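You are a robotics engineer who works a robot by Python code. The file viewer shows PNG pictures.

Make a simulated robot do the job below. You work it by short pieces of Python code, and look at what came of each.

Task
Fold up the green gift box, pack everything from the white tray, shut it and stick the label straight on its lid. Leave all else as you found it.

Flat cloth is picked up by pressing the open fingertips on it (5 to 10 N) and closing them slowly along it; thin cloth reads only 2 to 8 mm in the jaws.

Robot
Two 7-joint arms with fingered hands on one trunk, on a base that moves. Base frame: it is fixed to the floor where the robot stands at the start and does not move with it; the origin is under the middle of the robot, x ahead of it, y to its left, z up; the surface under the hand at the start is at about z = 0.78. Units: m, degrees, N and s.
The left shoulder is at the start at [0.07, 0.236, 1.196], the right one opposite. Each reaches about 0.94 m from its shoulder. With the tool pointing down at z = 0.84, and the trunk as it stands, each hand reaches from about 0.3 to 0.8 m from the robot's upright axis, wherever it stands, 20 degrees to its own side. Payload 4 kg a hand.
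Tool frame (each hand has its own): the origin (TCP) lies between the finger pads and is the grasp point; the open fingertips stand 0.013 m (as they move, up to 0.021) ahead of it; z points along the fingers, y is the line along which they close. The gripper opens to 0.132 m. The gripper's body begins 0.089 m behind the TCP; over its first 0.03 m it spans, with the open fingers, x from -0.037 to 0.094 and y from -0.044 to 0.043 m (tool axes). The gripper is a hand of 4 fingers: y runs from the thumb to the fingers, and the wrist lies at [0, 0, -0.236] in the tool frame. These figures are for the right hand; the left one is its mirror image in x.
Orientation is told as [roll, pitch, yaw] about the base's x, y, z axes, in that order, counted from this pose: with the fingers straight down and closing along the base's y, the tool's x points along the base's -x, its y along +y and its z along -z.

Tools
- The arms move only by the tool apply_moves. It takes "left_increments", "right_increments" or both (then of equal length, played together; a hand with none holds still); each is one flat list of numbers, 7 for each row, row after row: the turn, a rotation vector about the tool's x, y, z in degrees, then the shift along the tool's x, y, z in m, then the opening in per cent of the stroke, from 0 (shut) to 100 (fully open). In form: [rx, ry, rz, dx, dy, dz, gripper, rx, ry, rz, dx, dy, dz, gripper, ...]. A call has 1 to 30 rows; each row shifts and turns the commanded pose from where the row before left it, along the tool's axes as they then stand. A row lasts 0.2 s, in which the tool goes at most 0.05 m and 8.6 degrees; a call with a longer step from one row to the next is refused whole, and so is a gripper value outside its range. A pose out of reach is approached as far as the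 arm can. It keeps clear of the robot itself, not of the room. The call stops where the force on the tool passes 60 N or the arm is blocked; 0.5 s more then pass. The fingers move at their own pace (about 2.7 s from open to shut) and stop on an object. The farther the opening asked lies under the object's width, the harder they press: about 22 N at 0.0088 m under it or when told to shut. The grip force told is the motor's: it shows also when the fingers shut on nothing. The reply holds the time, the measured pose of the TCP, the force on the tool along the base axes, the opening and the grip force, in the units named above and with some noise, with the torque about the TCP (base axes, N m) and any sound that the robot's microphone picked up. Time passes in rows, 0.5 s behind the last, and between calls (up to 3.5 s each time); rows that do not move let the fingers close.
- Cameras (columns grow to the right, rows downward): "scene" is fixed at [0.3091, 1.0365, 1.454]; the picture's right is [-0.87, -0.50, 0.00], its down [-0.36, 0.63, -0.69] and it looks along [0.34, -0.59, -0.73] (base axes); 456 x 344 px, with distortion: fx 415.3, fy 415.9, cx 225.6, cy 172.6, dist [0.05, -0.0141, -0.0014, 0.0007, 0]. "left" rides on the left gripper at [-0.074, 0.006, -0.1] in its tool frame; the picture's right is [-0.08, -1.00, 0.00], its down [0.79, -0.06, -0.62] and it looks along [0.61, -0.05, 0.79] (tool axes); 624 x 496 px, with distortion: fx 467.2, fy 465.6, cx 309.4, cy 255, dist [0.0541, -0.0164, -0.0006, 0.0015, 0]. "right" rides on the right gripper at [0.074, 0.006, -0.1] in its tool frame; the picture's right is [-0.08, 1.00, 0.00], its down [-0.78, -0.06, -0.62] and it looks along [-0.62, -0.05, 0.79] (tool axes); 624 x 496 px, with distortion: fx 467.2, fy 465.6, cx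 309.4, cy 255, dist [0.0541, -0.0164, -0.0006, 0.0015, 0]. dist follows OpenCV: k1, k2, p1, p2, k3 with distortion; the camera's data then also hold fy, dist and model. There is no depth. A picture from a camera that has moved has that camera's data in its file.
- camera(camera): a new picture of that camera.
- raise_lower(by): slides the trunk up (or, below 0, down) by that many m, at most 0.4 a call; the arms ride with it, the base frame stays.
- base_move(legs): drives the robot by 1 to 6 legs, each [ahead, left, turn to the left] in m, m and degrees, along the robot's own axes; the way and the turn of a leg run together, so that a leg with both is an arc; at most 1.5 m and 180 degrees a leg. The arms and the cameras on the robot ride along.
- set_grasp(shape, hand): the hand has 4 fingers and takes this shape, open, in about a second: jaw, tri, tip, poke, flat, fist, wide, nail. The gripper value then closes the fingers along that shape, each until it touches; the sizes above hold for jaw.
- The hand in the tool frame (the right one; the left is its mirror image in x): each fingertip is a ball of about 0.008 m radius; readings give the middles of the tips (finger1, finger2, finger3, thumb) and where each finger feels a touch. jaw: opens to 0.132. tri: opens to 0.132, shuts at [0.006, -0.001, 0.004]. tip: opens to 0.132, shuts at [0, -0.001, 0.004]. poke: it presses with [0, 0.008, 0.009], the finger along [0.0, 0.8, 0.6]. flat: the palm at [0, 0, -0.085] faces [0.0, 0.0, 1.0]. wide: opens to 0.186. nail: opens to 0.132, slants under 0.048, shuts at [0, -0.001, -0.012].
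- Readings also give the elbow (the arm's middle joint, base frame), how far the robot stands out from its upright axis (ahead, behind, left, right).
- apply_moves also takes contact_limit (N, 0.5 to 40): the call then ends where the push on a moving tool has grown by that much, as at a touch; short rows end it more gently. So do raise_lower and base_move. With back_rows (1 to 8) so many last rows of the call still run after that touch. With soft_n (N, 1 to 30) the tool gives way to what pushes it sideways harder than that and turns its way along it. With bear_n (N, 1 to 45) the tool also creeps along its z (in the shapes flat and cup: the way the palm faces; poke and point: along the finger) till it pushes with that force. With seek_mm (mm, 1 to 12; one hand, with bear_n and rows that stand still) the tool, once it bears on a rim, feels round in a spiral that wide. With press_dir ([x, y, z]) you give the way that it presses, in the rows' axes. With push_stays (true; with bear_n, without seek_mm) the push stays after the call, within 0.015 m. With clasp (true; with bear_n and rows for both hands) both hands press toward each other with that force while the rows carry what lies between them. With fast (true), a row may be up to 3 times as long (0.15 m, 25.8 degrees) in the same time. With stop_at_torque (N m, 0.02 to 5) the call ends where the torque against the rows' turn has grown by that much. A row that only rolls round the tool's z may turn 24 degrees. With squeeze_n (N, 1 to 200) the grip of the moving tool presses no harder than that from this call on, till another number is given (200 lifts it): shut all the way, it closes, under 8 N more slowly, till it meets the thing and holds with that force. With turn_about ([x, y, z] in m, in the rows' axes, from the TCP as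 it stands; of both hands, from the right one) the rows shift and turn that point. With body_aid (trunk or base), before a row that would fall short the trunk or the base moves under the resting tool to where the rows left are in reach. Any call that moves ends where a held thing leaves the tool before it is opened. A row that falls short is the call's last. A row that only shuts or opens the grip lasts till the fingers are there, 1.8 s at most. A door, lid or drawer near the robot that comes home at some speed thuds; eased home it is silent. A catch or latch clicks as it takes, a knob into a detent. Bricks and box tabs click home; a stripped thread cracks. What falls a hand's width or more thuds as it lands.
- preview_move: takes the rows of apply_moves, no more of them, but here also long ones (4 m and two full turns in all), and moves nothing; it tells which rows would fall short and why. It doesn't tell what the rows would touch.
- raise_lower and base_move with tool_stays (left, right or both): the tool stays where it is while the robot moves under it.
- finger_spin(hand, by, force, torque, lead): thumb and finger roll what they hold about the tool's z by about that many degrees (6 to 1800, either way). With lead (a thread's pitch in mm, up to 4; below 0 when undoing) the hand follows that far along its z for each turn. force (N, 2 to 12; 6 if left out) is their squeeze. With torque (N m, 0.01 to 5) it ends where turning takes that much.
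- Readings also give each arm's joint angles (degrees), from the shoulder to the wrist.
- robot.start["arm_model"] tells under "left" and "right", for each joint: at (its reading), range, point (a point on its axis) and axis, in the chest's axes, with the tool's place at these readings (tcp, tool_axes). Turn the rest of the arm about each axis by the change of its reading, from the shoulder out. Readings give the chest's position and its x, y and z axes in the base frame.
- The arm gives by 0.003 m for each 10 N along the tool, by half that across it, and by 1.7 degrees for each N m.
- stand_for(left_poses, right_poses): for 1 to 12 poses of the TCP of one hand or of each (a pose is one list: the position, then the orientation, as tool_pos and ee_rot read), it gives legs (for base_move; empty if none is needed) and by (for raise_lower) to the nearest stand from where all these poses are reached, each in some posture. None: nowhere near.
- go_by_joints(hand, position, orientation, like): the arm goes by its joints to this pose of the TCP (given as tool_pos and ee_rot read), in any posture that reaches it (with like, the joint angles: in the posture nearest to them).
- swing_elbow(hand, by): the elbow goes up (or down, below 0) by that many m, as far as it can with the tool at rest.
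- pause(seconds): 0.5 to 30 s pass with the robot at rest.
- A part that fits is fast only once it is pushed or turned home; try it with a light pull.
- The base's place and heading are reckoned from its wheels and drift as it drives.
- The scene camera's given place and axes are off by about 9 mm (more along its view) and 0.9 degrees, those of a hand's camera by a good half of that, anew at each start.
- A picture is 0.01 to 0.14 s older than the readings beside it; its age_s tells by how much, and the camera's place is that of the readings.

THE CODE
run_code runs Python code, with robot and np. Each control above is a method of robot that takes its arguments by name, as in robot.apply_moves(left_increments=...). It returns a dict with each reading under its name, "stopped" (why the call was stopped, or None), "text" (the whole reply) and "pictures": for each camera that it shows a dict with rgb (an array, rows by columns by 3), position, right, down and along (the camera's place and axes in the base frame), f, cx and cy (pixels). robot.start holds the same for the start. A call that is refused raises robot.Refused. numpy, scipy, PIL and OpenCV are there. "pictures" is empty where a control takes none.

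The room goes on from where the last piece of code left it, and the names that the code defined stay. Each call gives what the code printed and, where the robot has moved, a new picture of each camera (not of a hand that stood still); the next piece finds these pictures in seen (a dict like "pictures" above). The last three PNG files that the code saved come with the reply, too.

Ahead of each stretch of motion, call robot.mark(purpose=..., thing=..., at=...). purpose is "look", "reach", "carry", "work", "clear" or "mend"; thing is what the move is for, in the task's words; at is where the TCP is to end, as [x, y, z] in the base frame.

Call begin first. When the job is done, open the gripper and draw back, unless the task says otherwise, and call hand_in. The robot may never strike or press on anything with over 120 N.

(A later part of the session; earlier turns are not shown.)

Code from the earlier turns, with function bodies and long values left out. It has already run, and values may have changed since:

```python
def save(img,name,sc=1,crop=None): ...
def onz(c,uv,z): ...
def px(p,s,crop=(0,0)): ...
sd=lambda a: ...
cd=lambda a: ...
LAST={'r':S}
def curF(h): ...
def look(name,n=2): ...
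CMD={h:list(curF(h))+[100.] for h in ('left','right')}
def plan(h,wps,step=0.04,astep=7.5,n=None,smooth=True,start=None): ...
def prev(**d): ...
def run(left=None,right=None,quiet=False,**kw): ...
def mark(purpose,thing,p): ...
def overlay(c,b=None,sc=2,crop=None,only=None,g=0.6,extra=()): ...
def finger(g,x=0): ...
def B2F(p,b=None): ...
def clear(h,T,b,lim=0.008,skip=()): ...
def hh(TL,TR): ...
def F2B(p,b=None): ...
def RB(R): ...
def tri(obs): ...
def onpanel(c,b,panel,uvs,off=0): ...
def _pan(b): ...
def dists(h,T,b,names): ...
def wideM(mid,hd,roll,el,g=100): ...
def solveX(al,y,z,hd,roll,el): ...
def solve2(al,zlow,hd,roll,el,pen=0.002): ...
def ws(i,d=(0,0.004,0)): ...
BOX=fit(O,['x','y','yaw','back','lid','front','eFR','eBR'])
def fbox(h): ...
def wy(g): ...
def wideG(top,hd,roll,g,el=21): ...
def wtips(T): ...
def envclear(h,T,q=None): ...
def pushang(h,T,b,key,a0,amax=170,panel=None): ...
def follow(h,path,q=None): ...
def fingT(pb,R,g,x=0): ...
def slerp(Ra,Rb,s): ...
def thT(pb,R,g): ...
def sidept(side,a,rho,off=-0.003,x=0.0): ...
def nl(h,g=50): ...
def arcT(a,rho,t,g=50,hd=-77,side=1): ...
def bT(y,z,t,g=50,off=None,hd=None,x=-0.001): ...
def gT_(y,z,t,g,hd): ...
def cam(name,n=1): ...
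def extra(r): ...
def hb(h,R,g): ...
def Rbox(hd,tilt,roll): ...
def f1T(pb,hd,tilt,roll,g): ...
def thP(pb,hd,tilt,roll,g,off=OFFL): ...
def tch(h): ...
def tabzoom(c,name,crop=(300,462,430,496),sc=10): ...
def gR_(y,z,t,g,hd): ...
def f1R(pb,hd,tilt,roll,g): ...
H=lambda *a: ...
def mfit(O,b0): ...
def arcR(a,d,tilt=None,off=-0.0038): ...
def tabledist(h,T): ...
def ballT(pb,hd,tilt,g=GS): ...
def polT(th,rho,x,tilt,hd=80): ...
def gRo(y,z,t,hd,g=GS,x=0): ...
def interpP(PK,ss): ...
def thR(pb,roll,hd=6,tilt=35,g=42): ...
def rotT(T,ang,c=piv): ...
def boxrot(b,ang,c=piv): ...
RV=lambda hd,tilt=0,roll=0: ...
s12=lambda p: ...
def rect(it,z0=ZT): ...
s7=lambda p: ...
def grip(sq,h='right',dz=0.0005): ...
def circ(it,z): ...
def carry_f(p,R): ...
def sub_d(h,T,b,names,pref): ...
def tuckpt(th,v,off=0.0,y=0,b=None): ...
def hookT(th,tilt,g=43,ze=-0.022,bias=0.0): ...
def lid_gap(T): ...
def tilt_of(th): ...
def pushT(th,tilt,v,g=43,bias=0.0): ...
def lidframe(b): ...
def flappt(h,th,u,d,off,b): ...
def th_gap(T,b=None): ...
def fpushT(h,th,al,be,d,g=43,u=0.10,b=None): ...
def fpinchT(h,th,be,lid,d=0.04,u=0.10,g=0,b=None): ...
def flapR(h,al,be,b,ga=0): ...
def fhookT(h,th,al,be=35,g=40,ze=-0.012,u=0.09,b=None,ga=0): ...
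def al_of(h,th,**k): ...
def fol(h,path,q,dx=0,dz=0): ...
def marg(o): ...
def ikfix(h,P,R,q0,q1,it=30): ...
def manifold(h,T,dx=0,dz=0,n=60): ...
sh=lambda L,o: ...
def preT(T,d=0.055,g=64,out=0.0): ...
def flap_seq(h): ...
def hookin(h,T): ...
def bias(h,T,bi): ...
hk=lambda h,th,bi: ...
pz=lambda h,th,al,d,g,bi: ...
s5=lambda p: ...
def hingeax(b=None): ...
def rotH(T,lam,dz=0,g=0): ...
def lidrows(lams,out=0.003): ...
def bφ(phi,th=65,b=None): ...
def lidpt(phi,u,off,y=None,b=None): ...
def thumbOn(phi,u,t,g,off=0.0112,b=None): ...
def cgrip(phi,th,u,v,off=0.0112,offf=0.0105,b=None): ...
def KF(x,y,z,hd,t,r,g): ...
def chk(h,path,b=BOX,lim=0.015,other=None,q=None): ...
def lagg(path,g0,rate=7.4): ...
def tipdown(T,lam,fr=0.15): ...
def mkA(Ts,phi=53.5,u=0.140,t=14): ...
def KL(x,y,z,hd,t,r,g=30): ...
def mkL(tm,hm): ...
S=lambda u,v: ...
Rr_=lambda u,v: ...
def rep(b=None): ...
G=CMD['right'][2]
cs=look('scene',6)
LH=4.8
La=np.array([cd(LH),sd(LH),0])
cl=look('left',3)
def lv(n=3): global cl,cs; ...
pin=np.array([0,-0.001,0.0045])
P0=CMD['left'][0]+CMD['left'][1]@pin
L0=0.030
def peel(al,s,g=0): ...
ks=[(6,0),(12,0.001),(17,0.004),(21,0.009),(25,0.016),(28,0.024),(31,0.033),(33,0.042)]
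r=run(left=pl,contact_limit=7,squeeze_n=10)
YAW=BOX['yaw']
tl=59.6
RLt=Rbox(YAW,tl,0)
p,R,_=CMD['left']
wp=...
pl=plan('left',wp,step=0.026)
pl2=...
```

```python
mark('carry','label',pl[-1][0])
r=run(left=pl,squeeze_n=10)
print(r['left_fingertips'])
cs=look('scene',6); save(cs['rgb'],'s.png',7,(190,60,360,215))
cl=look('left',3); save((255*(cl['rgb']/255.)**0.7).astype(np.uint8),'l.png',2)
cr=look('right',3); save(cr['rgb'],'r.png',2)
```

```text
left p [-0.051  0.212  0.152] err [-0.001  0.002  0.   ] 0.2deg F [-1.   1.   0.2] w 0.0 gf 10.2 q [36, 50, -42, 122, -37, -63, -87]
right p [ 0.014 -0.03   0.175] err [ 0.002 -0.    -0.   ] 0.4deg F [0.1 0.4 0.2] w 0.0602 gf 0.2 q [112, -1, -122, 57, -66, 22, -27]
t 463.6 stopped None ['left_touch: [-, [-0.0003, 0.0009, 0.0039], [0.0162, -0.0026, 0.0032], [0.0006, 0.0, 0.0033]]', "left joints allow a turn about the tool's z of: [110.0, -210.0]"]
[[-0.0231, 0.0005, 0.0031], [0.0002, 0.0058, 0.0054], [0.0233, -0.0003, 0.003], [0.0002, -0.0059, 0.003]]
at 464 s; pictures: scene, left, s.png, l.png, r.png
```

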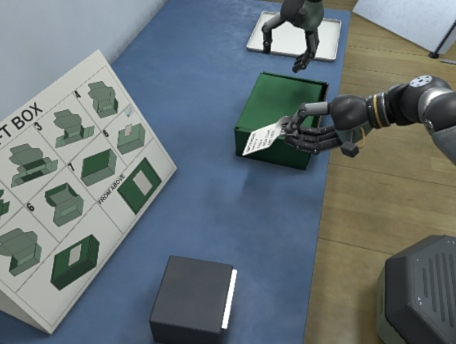

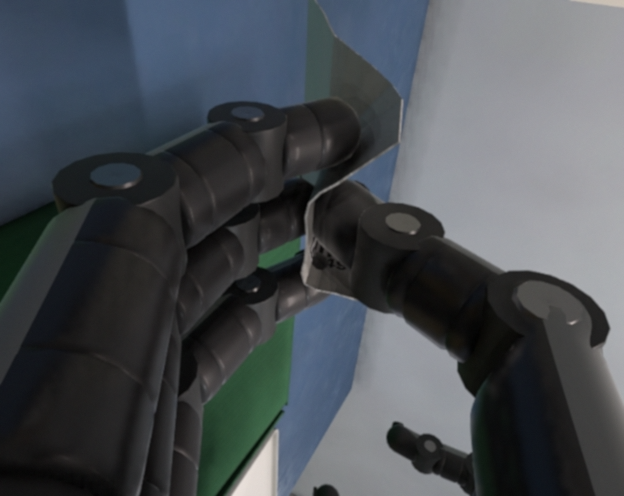

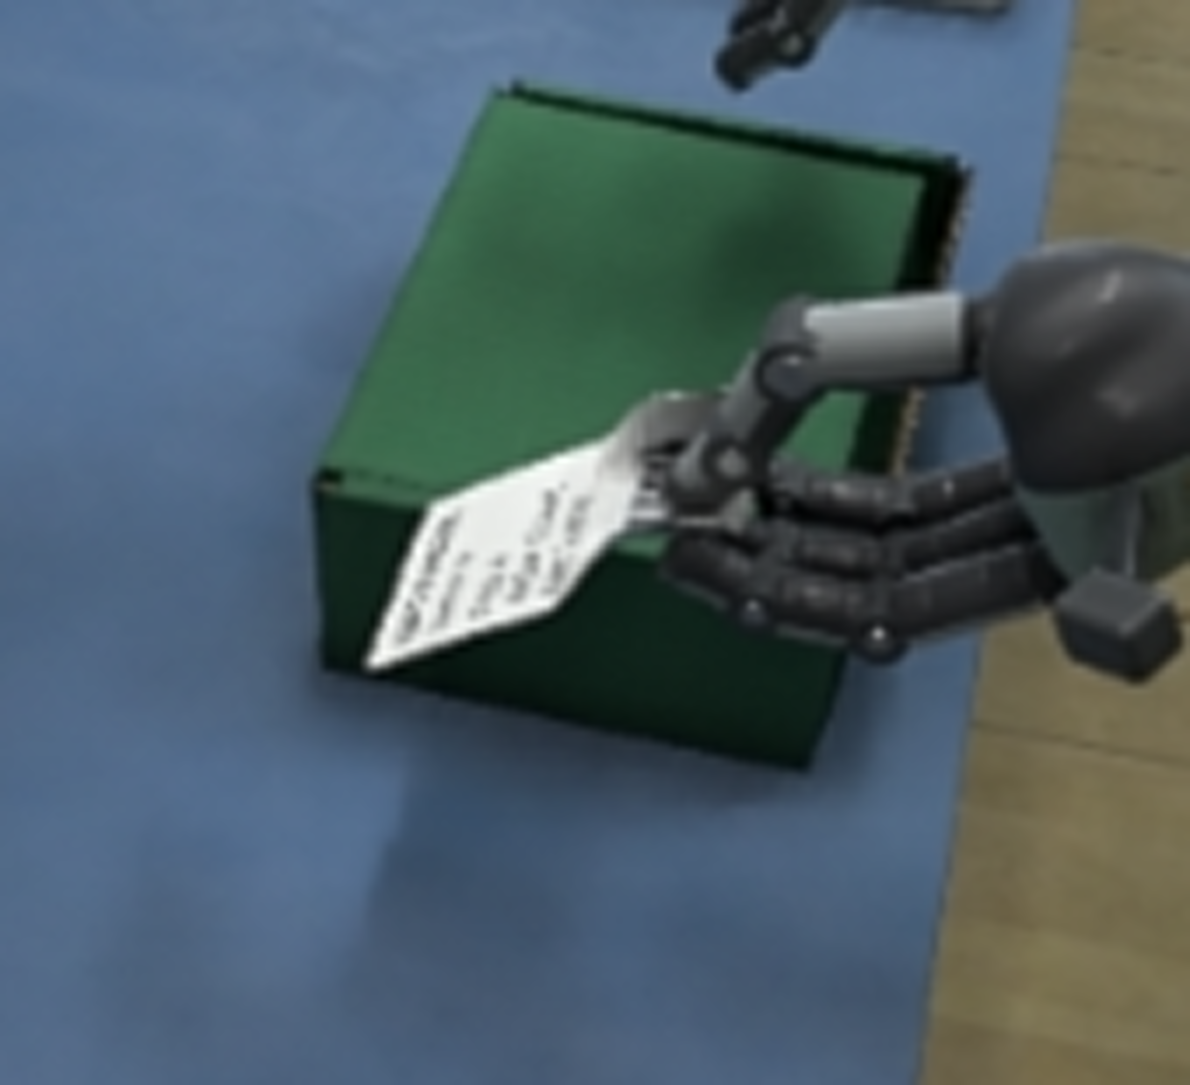

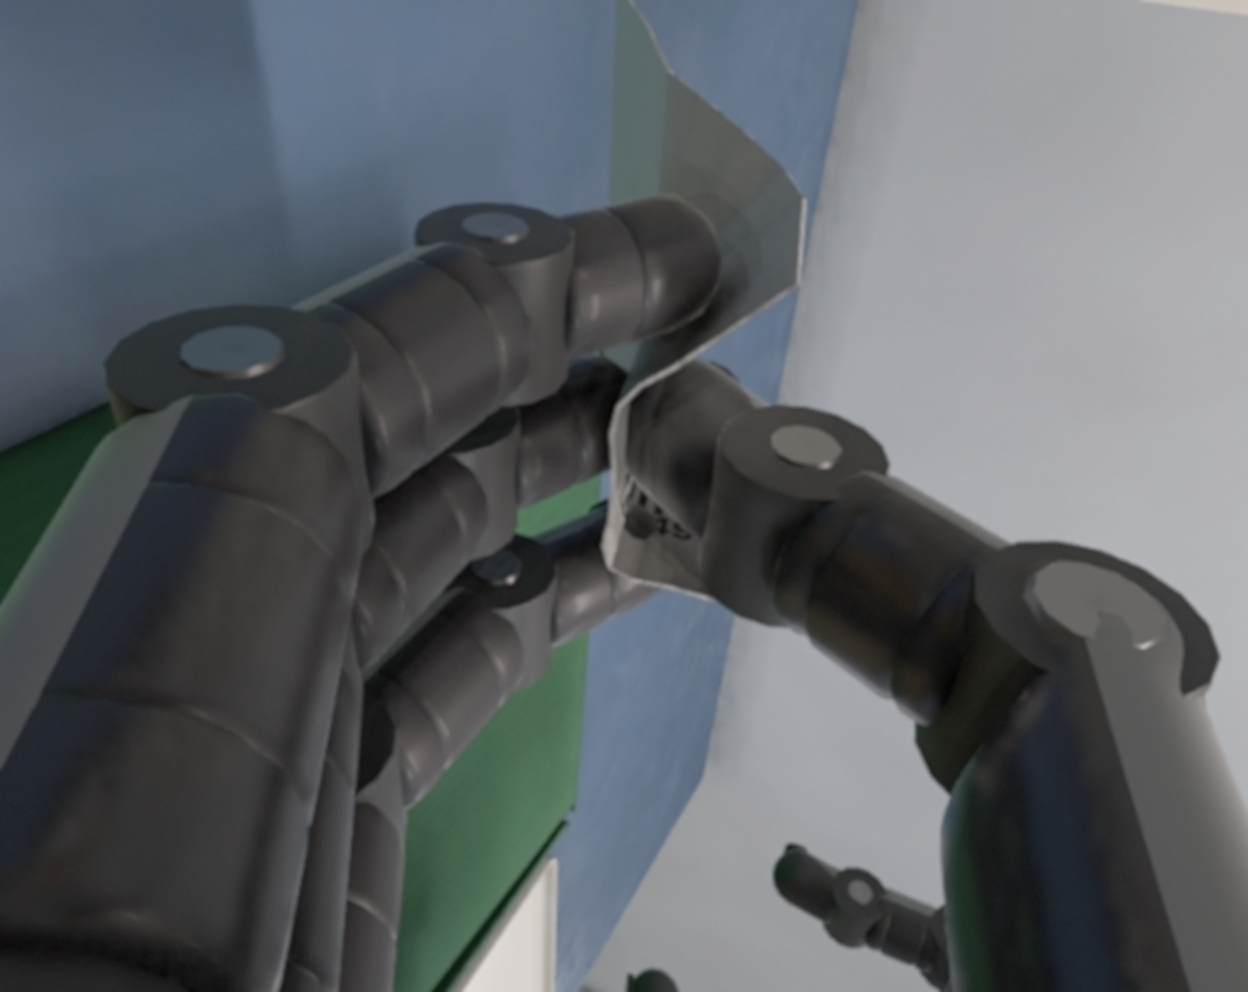

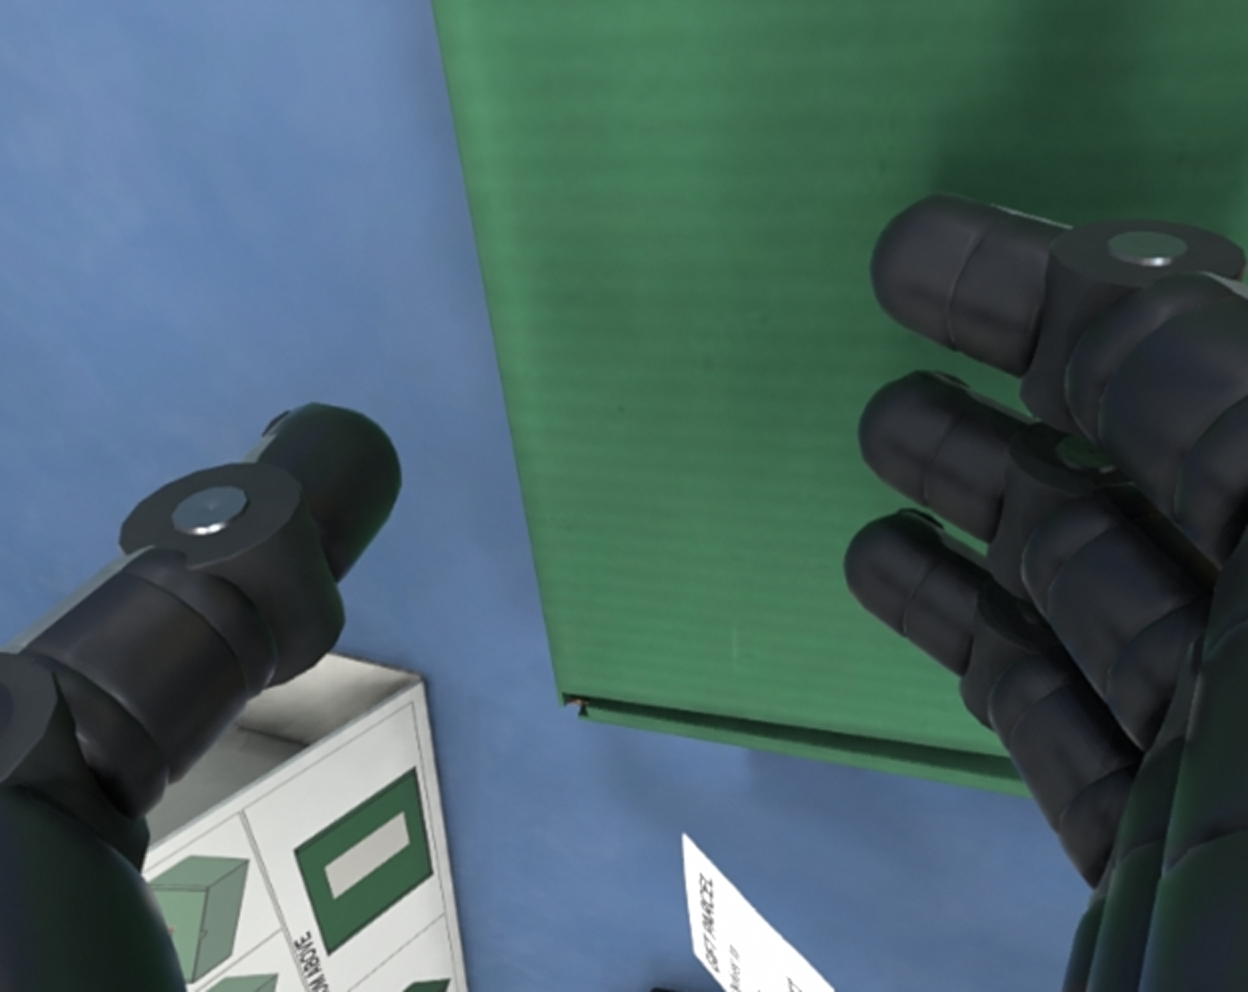

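```python
S7=lambda u,v:px((u,v),7,(190,60))
cs=look('scene',10); cr=look('right',4)
save(cs['rgb'],'s.png',18,(236,112,296,162)); save(cr['rgb'],'r.png',8,(325,400,435,496))
A1,e1=tri([(cs,S7(432,507)),(cr,px((684,833),2))]); A2,e2=tri([(cs,S7(367,670)),(cr,px((695,953),2))])
print(A1.round(4),e1,A2.round(4),e2,np.linalg.norm(A1-A2))
p,R=curF('left'); print('tool',(R.T@(A1-p)).round(4),(R.T@(A2-p)).round(4))
d=A2-A1; print('edge heading',np.degrees(np.arctan2(-d[0],d[1])),'roll',np.degrees(np.arcsin(d[2]/np.linalg.norm(d))))
```

```text
[0.036 0.168 0.097] [0.1, 0.3] [0.038 0.245 0.096] [0.2, 0.6] 0.07662040948662169
tool [0.041 0.003 0.104] [-0.036  0.004  0.104]
edge heading -1.3795442302703649 roll -0.567554286348648
at 464 s; pictures: s.png, r.png
```

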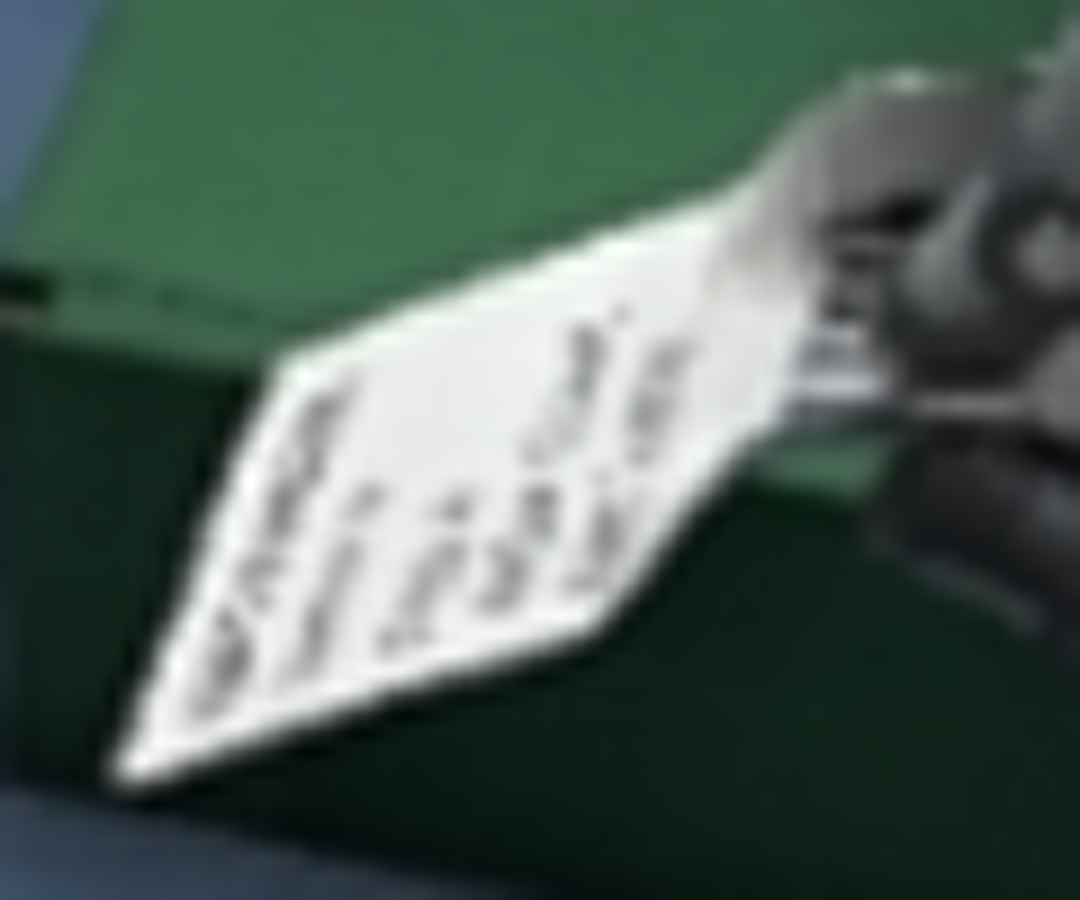

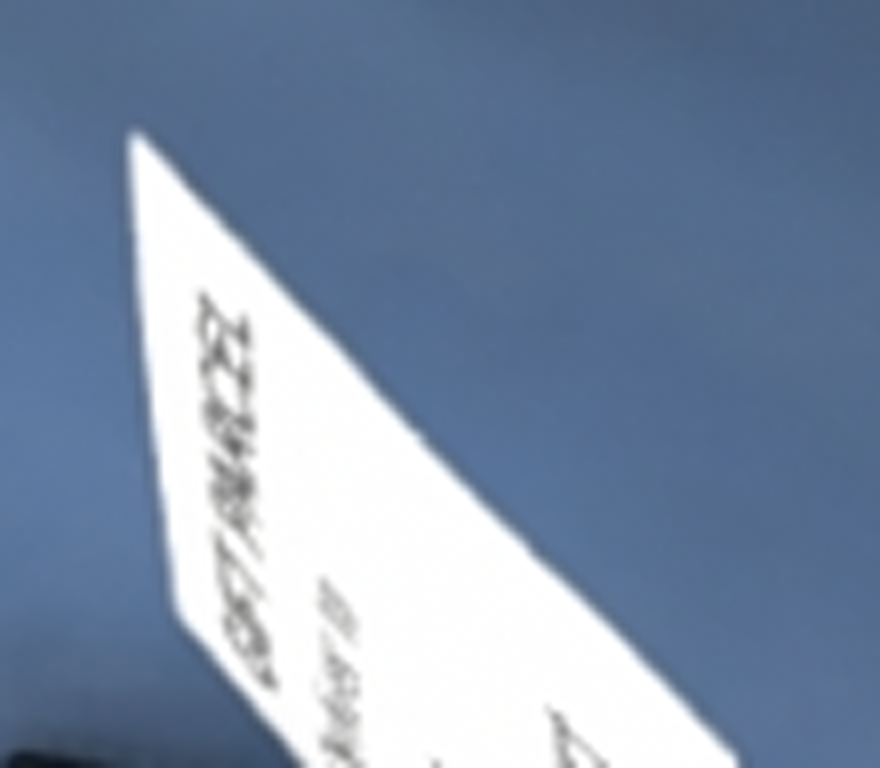

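```python
p,R=curF('left'); FE=R.T@((A1+A2)/2-p); print(FE)
YAW=BOX['yaw']-0.4
RLt=Rbox(YAW,tl,0)
far=B2F(np.array([0.065,-0.02,0.078]))
Ph=far+[0,0,0.008]-RLt@FE
CMD['left']=list(curF('left'))+[0]
pl=plan('left',[(np.array([Ph[0]-0.004,0.08,0.151]),RLt,0),(Ph,RLt,0)],step=0.024)
PW2=np.array([0.045,-0.03,0.152]); RW2=RB(Rbox(0,18,0))
CMD['right']=list(curF('right'))+[G]
pr=plan('right',[(PW2,RW2,G)],n=5); pr=pr+[pr[-1]]*(len(pl)-5)
Q=chk('left',pl,BOX,0.012); print([hh(a,b) for a,b in zip(pl,pr)])
pv=prev(left=pl,right=pr)
```

```text
[0.002 0.003 0.104]
0 [-0.048  0.189  0.152] g0 [38, 47, -44, 120, -36, -65, -88] e0 [] 
1 [-0.046  0.166  0.152] g0 [40, 43, -46, 119, -35, -68, -88] e0 [] 
2 [-0.044  0.143  0.152] g0 [41, 40, -49, 118, -34, -71, -89] e0 [] 
3 [-0.042  0.12   0.152] g0 [44, 37, -51, 117, -33, -73, -89] e0 [] 
4 [-0.041  0.097  0.151] g0 [46, 35, -54, 115, -32, -75, -89] e0 [] 
5 [-0.039  0.074  0.151] g0 [48, 32, -57, 113, -31, -77, -88] e0 [] 
6 [-0.038  0.051  0.149] g0 [50, 29, -61, 111, -29, -78, -87] e0 [] 
7 [-0.037  0.028  0.145] g0 [52, 26, -64, 109, -28, -79, -86] e0 [] 
8 [-0.036  0.006  0.142] g0 [55, 23, -68, 106, -27, -80, -85] e0 [] 
['f3tip-f3mid 157', 'f3tip-f3mid 134', 'f3tip-f3mid 112', 'f3tip-f3mid 90', 'f3tip-f3mid 68', 'f3tip-f3mid 48', 'f3tip-f3mid 30', 'thmid-f3prox 17', 'thmid-f3prox 1']
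9 rows: every row is in reach
left fingertips at the last pose, as now bent (base frame): [[0.573, 0.256, 0.922], [0.577, 0.233, 0.916], [0.584, 0.211, 0.922], [0.582, 0.234, 0.928]]
right fingertips at the last pose, as now bent (base frame): [[0.633, 0.191, 0.919], [0.627, 0.214, 0.919], [0.623, 0.236, 0.919], [0.7, 0.23, 0.945]]
at 464 s; pictures: scene
```

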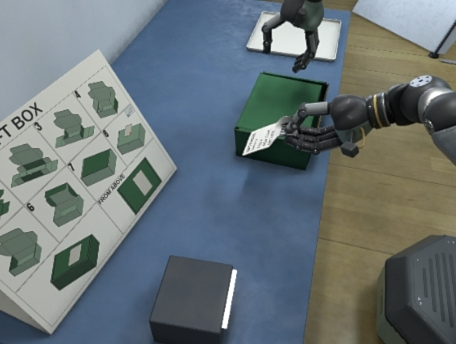

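```python
PW2=np.array([0.072,-0.03,0.145]); RW2=RB(Rbox(0,15,0))
pr=plan('right',[(PW2,RW2,38)],n=6); pr=pr+[pr[-1]]*(len(pl)-6)
print([hh(a,b) for a,b in zip(pl,pr)][-3:]); Q=chk('right',pr[:6],BOX)
pv=prev(left=pl,right=pr)
if 'every row' in pv['text']:
    mark('carry','label',pl[-1][0])
    r=run(left=pl,right=pr)
    cs=look('scene',8); save(cs['rgb'],'s.png',8,(215,30,355,175))
    cl=look('left',3); save((255*(cl['rgb']/255.)**0.7).astype(np.uint8),'l.png',2)
    cr=look('right',4); save(overlay(cr,BOX,2),'r.png')
```

```text
['f3tip-f3mid 49', 'thdist-f3prox 36', 'thdist-f3prox 27']
0 [ 0.023 -0.03   0.17 ] g38 [109, -4, -123, 50, -66, 23, -31] e0 [] 
1 [ 0.033 -0.03   0.165] g38 [107, -6, -124, 44, -67, 24, -34] e0 [] 
2 [ 0.043 -0.03   0.16 ] g38 [105, -8, -125, 38, -67, 26, -37] e0 [] 
3 [ 0.053 -0.03   0.155] g38 [103, -12, -129, 30, -67, 31, -39] e0 [] 
4 [ 0.062 -0.03   0.15 ] g38 [101, -15, -138, 25, -62, 39, -37] e0 [] 
5 [ 0.072 -0.03   0.145] g38 [100, -17, -147, 22, -56, 47, -31] e2 [] 
9 rows: every row is in reach
left fingertips at the last pose, as now bent (base frame): [[0.573, 0.256, 0.922], [0.577, 0.233, 0.916], [0.584, 0.211, 0.922], [0.582, 0.234, 0.928]]
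right fingertips at the last pose, as now bent (base frame): [[0.658, 0.198, 0.914], [0.652, 0.22, 0.913], [0.648, 0.243, 0.914], [0.726, 0.238, 0.936]]
left p [-0.036  0.004  0.141] err [-0.    -0.002 -0.001] 0.1deg F [-0.7  0.2  0. ] w 0.0 gf 10.0 q [54, 23, -67, 107, -25, -81, -87]
right p [ 0.07  -0.03   0.145] err [-0.002  0.    -0.   ] 0.4deg F [-0.1  0.9 -0.5] w 0.0503 gf 0.1 q [101, -16, -144, 25, -58, 44, -32]
t 466.7 stopped None ['left_touch: [-, [0.0, 0.0014, 0.0045], [0.0163, -0.0013, 0.0031], [0.0, 0.0002, 0.0043]]', "left joints allow a turn about the tool's z of: [190.0, -250.0]", "right joints allow a turn about the tool's z of: [210.0, -140.0]"]
at 467 s; pictures: scene, right, left, s.png, l.png, r.png
```

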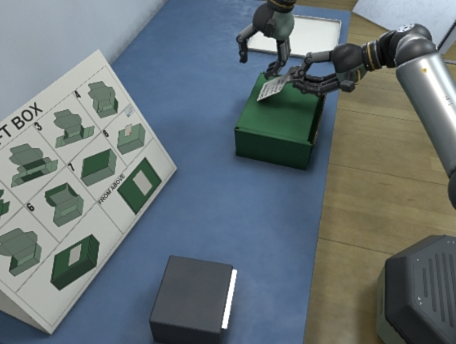

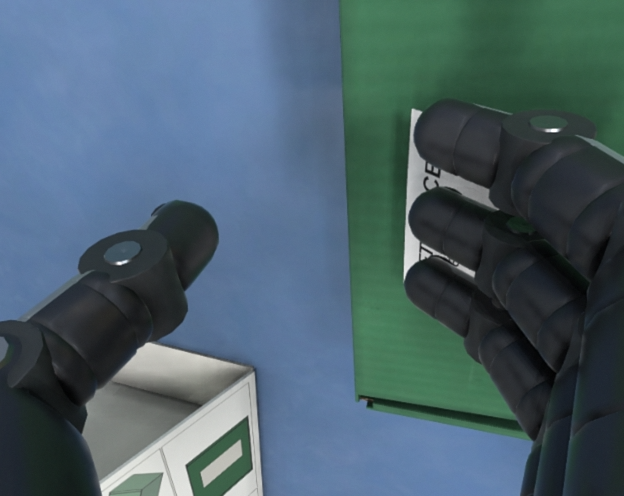

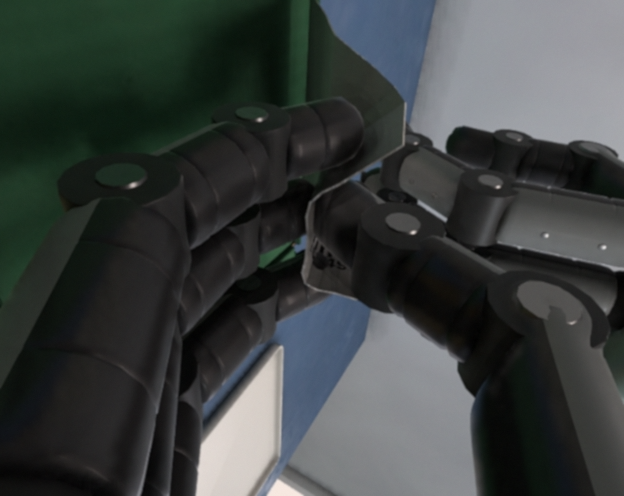

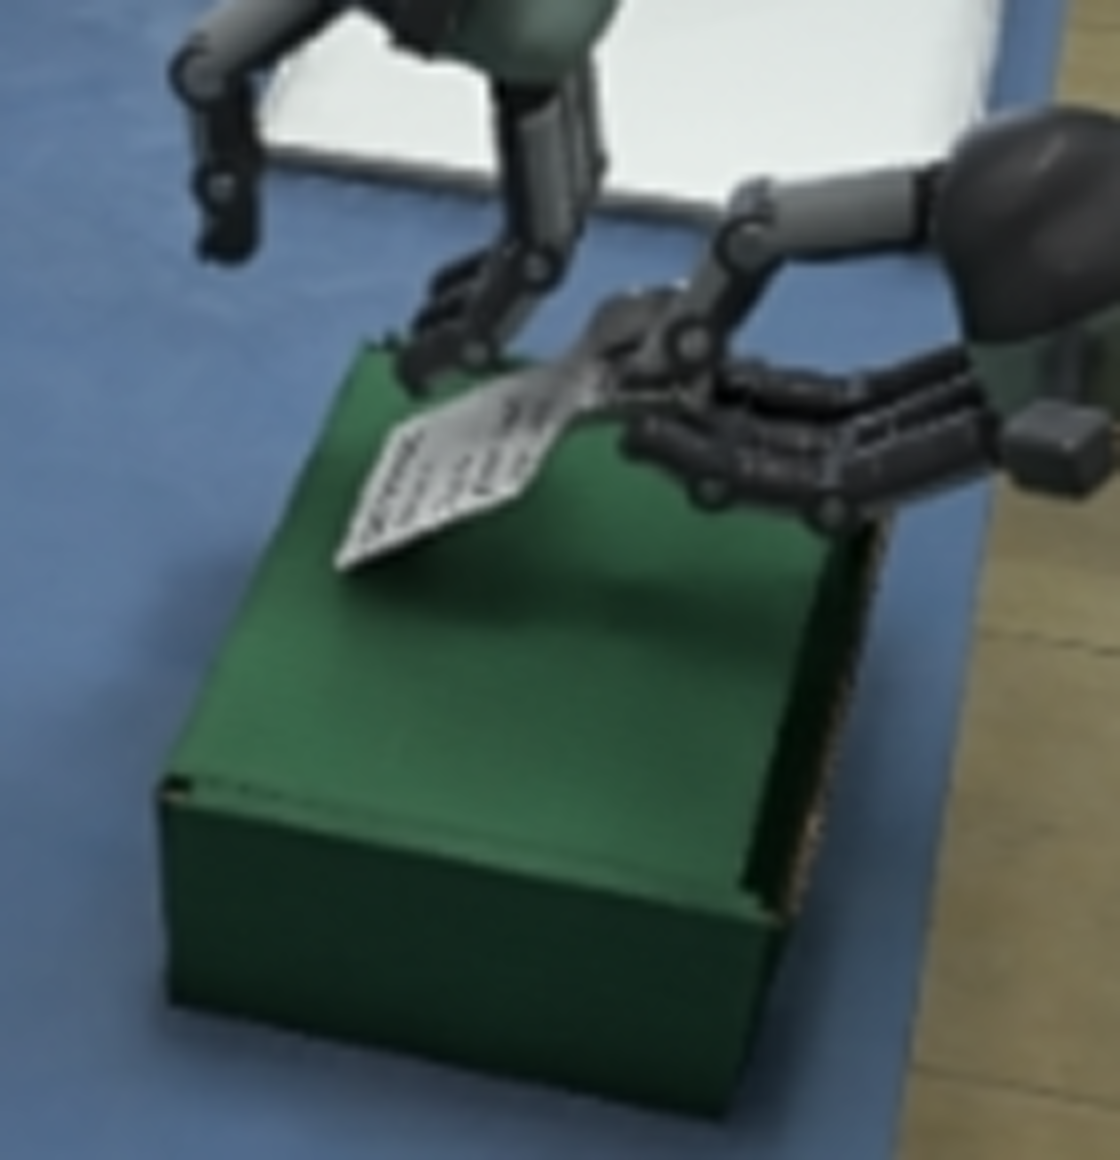

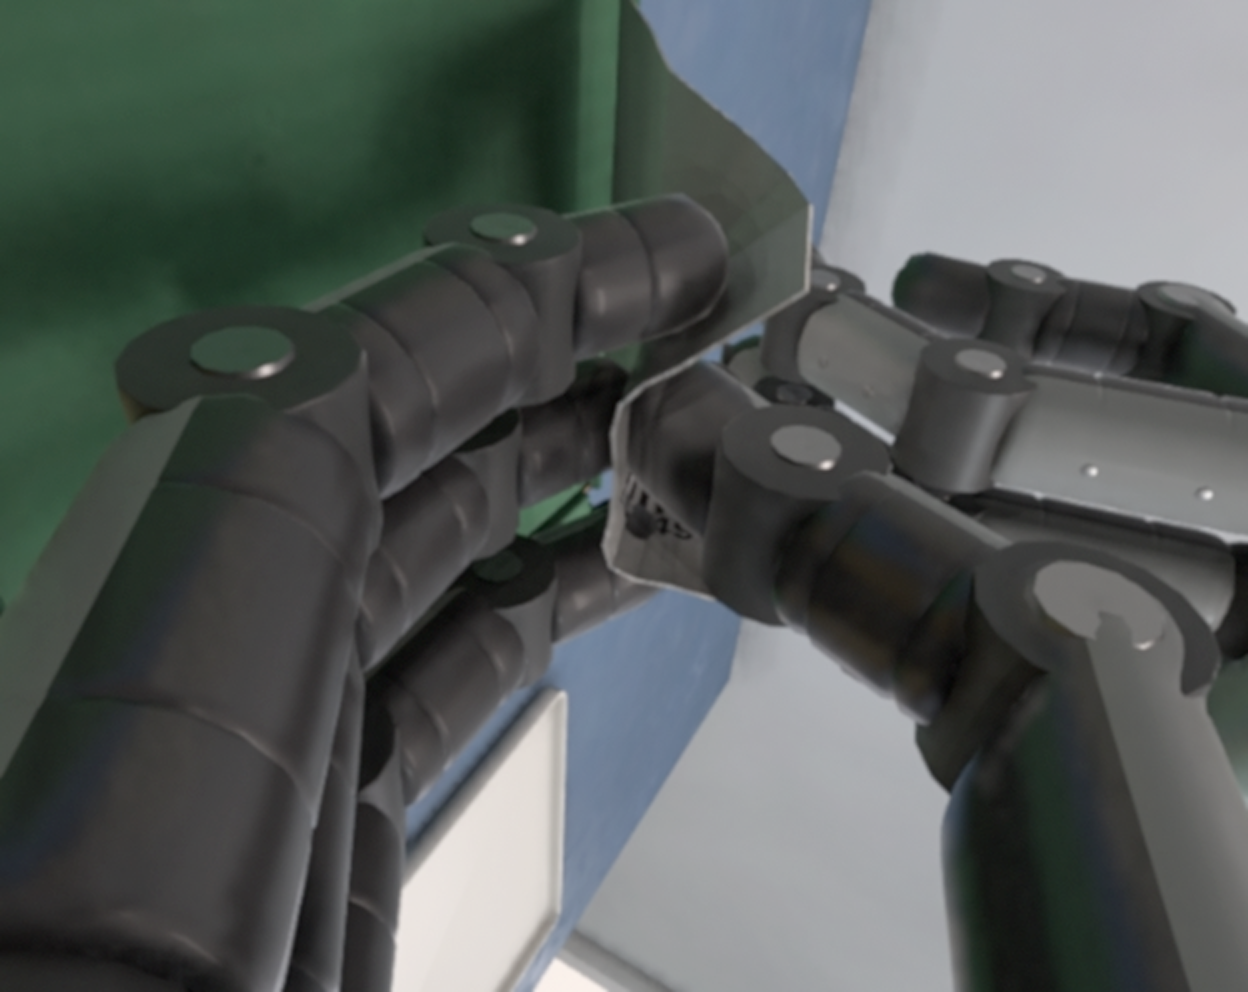

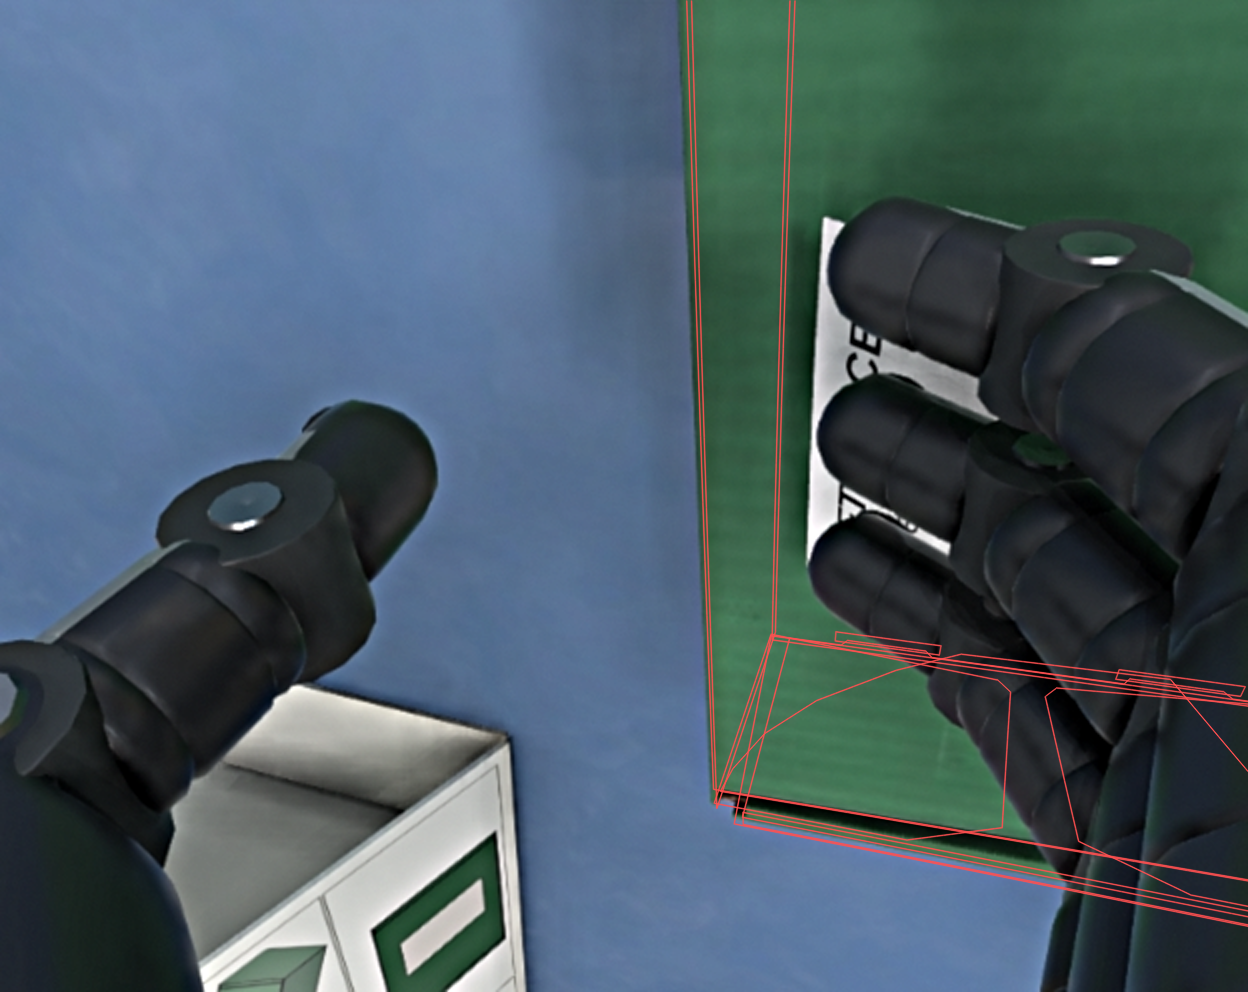

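```python
def edgepts(c,rows,x0,x1,ch):
    im=c['rgb'].astype(float); out=[]
    for v in rows:
        f=ch(im[v-1:v+2,x0:x1]).mean(0); g=np.abs(np.diff(f)); i=g.argmax()
        if 0<i<len(g)-1:
            w=g[i-1:i+2]; out.append((x0+i+0.5+(w[2]-w[0])/w.sum(),v))
    return np.array(out)
def heading(P):
    k=np.polyfit(P[:,1],P[:,0],1); return -np.degrees(np.arctan(k[0])),np.polyval(k,0.0),np.std(P[:,0]-np.polyval(k,P[:,1]))
e1=edgepts(cr,range(10,390,10),330,368,lambda a:a[...,2]-a[...,1])
print('hinge',heading(onz(cr,e1,0.0765)))
e2=edgepts(cr,[112,115,118,121,160,165,170,175,180,185,190,240,245,250,255,260,265],398,414,lambda a:a[...,0]); print(e2.round(1).tolist())
S8=lambda u,v:px((u,v),8,(215,30))
A1,r1=tri([(cs,S8(393,429)),(cr,px((823,217),2))]); A2,r2=tri([(cs,S8(335,572)),(cr,px((806,566),2))])
print(F2B(A1).round(4),r1,F2B(A2).round(4),r2,np.linalg.norm(A1-A2))
for z in (0.084,0.087): print('label',z,heading(onz(cr,e2,z)))
```

```text
hinge (np.float64(-1.7362493222021083), np.float64(0.07792430079589698), np.float64(8.808310594329875e-05))
[[410.8, 112.0], [410.6, 115.0], [410.5, 118.0], [410.4, 121.0], [407.8, 160.0], [407.5, 165.0], [407.2, 170.0], [407.1, 175.0], [406.6, 180.0], [406.4, 185.0], [406.2, 190.0], [404.3, 240.0], [404.1, 245.0], [403.8, 250.0], [403.6, 255.0], [403.4, 260.0], [403.4, 265.0]]
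[ 0.066 -0.061  0.086] [0.1, 0.6] [0.065 0.016 0.084] [0.2, 1.0] 0.07740606608617673
label 0.084 (np.float64(-1.6026114730067242), np.float64(0.05317008858905046), np.float64(9.558145606762681e-05))
label 0.087 (np.float64(-1.6026114730067353), np.float64(0.05290978570084556), np.float64(9.373268144947278e-05))
at 467 s; pictures: none, as the robot has not moved
```

```python
BOX['yaw']=-1.8
CMD['left']=list(curF('left'))+[0]
p,R,_=CMD['left']; xb=RB(np.eye(3))[:,0]; ez=np.array([0,0,1.0])
steps=[(0,-0.004),(0,-0.0075),(-0.0025,-0.012),(-0.0046,-0.0165),(-0.0065,-0.021),(-0.0081,-0.026),(-0.0094,-0.031),(-0.0103,-0.035)]
pl=[(p+a*xb+b*ez,R,0) for a,b in steps]
GP=8; YL=-0.0225
RP=RB(Rbox(0,17,0))
def rball(X,Y,z,R=RP,g=GP): return (B2F(np.array([X,Y,z]))-R@finger(g),R,g)
CMD['right']=list(curF('right'))+[38]
pr=plan('right',[rball(0.060,-0.035,0.122),rball(0.053,YL,0.102)],n=8)
print(pl[-1][0],clear('left',pl[-1],BOX,0.012),[hh(a,b) for a,b in zip(pl,lagg(pr,38))])
Q=chk('right',pr+[rball(0.053,YL,0.09),rball(0.0,YL,0.088),rball(-0.05,YL,0.087)],BOX,0.004)
pv=prev(left=pl,right=pr)
if 'every row' in pv['text']:
    mark('carry','label',pl[-1][0])
    r=run(left=pl,right=pr,contact_limit=6)
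    cs=look('scene',8); save(cs['rgb'],'s.png',8,(215,30,355,175))
    cl=look('left',3); save((255*(cl['rgb']/255.)**0.7).astype(np.uint8),'l.png',2)
    cr=look('right',4); save(cr['rgb'],'r.png',2)
```

```text
[-0.046  0.004  0.105] ['front:f2prox 8i', 'lid:f1mid 11o', 'tuck:f1mid 11o'] ['thdist-f3prox 24', 'thdist-f3prox 23', 'thdist-f3prox 26', 'thdist-f3prox 28', 'thdist-f3prox 29', 'thdist-f2prox 29', 'thdist-f2prox 28', 'thdist-f2prox 27']
0 [ 0.066 -0.026  0.142] g8 [101, -16, -143, 24, -58, 42, -33] e0 [] 
1 [ 0.063 -0.022  0.138] g8 [101, -15, -138, 27, -60, 37, -34] e0 [] 
2 [ 0.06  -0.018  0.134] g8 [101, -14, -134, 30, -61, 33, -34] e0 [] 
3 [ 0.058 -0.015  0.13 ] g8 [101, -13, -131, 31, -62, 29, -35] e0 [] 
4 [ 0.056 -0.012  0.126] g8 [100, -13, -129, 31, -63, 27, -36] e0 [] 
5 [ 0.054 -0.008  0.121] g8 [99, -13, -128, 30, -64, 26, -36] e0 [] 
6 [ 0.053 -0.005  0.116] g8 [99, -14, -127, 30, -64, 25, -37] e0 [] 
7 [ 0.052 -0.003  0.111] g8 [98, -14, -126, 29, -64, 24, -37] e0 [] 
8 [ 0.052 -0.003  0.099] g8 [96, -14, -126, 28, -64, 23, -37] e0 [] 
9 [-0.001 -0.001  0.097] g8 [98, -1, -109, 55, -70, 3, -30] e0 [] 
10 [-0.051  0.001  0.096] g8 [99, 5, -106, 72, -72, -3, -20] e0 [] 
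8 rows: every row is in reach
left fingertips at the last pose, as now bent (base frame): [[0.564, 0.254, 0.888], [0.567, 0.231, 0.881], [0.574, 0.209, 0.887], [0.572, 0.232, 0.893]]
right fingertips at the last pose, as now bent (base frame): [[0.639, 0.221, 0.879], [0.633, 0.243, 0.88], [0.628, 0.266, 0.88], [0.696, 0.258, 0.902]]
left p [-0.047  0.004  0.106] err [-0.001 -0.001  0.001] 0.0deg F [ 0.4 -0.4  0.3] w 0.0 gf 9.3 q [58, 25, -79, 106, -19, -79, -82]
right p [ 0.052 -0.003  0.113] err [ 0.    -0.     0.002] 0.4deg F [-1.  -0.2  0.2] w 0.0104 gf 0.1 q [101, -12, -130, 37, -60, 26, -30]
t 469.8 stopped None ['left_touch: [-, [0.0005, 0.0007, 0.0037], [0.0167, -0.0008, 0.0027], [-0.0003, 0.0, 0.004]]', "left joints allow a turn about the tool's z of: [200.0, -250.0]", "right joints allow a turn about the tool's z of: [220.0, -160.0]"]
at 470 s; pictures: scene, right, left, s.png, l.png, r.png
```

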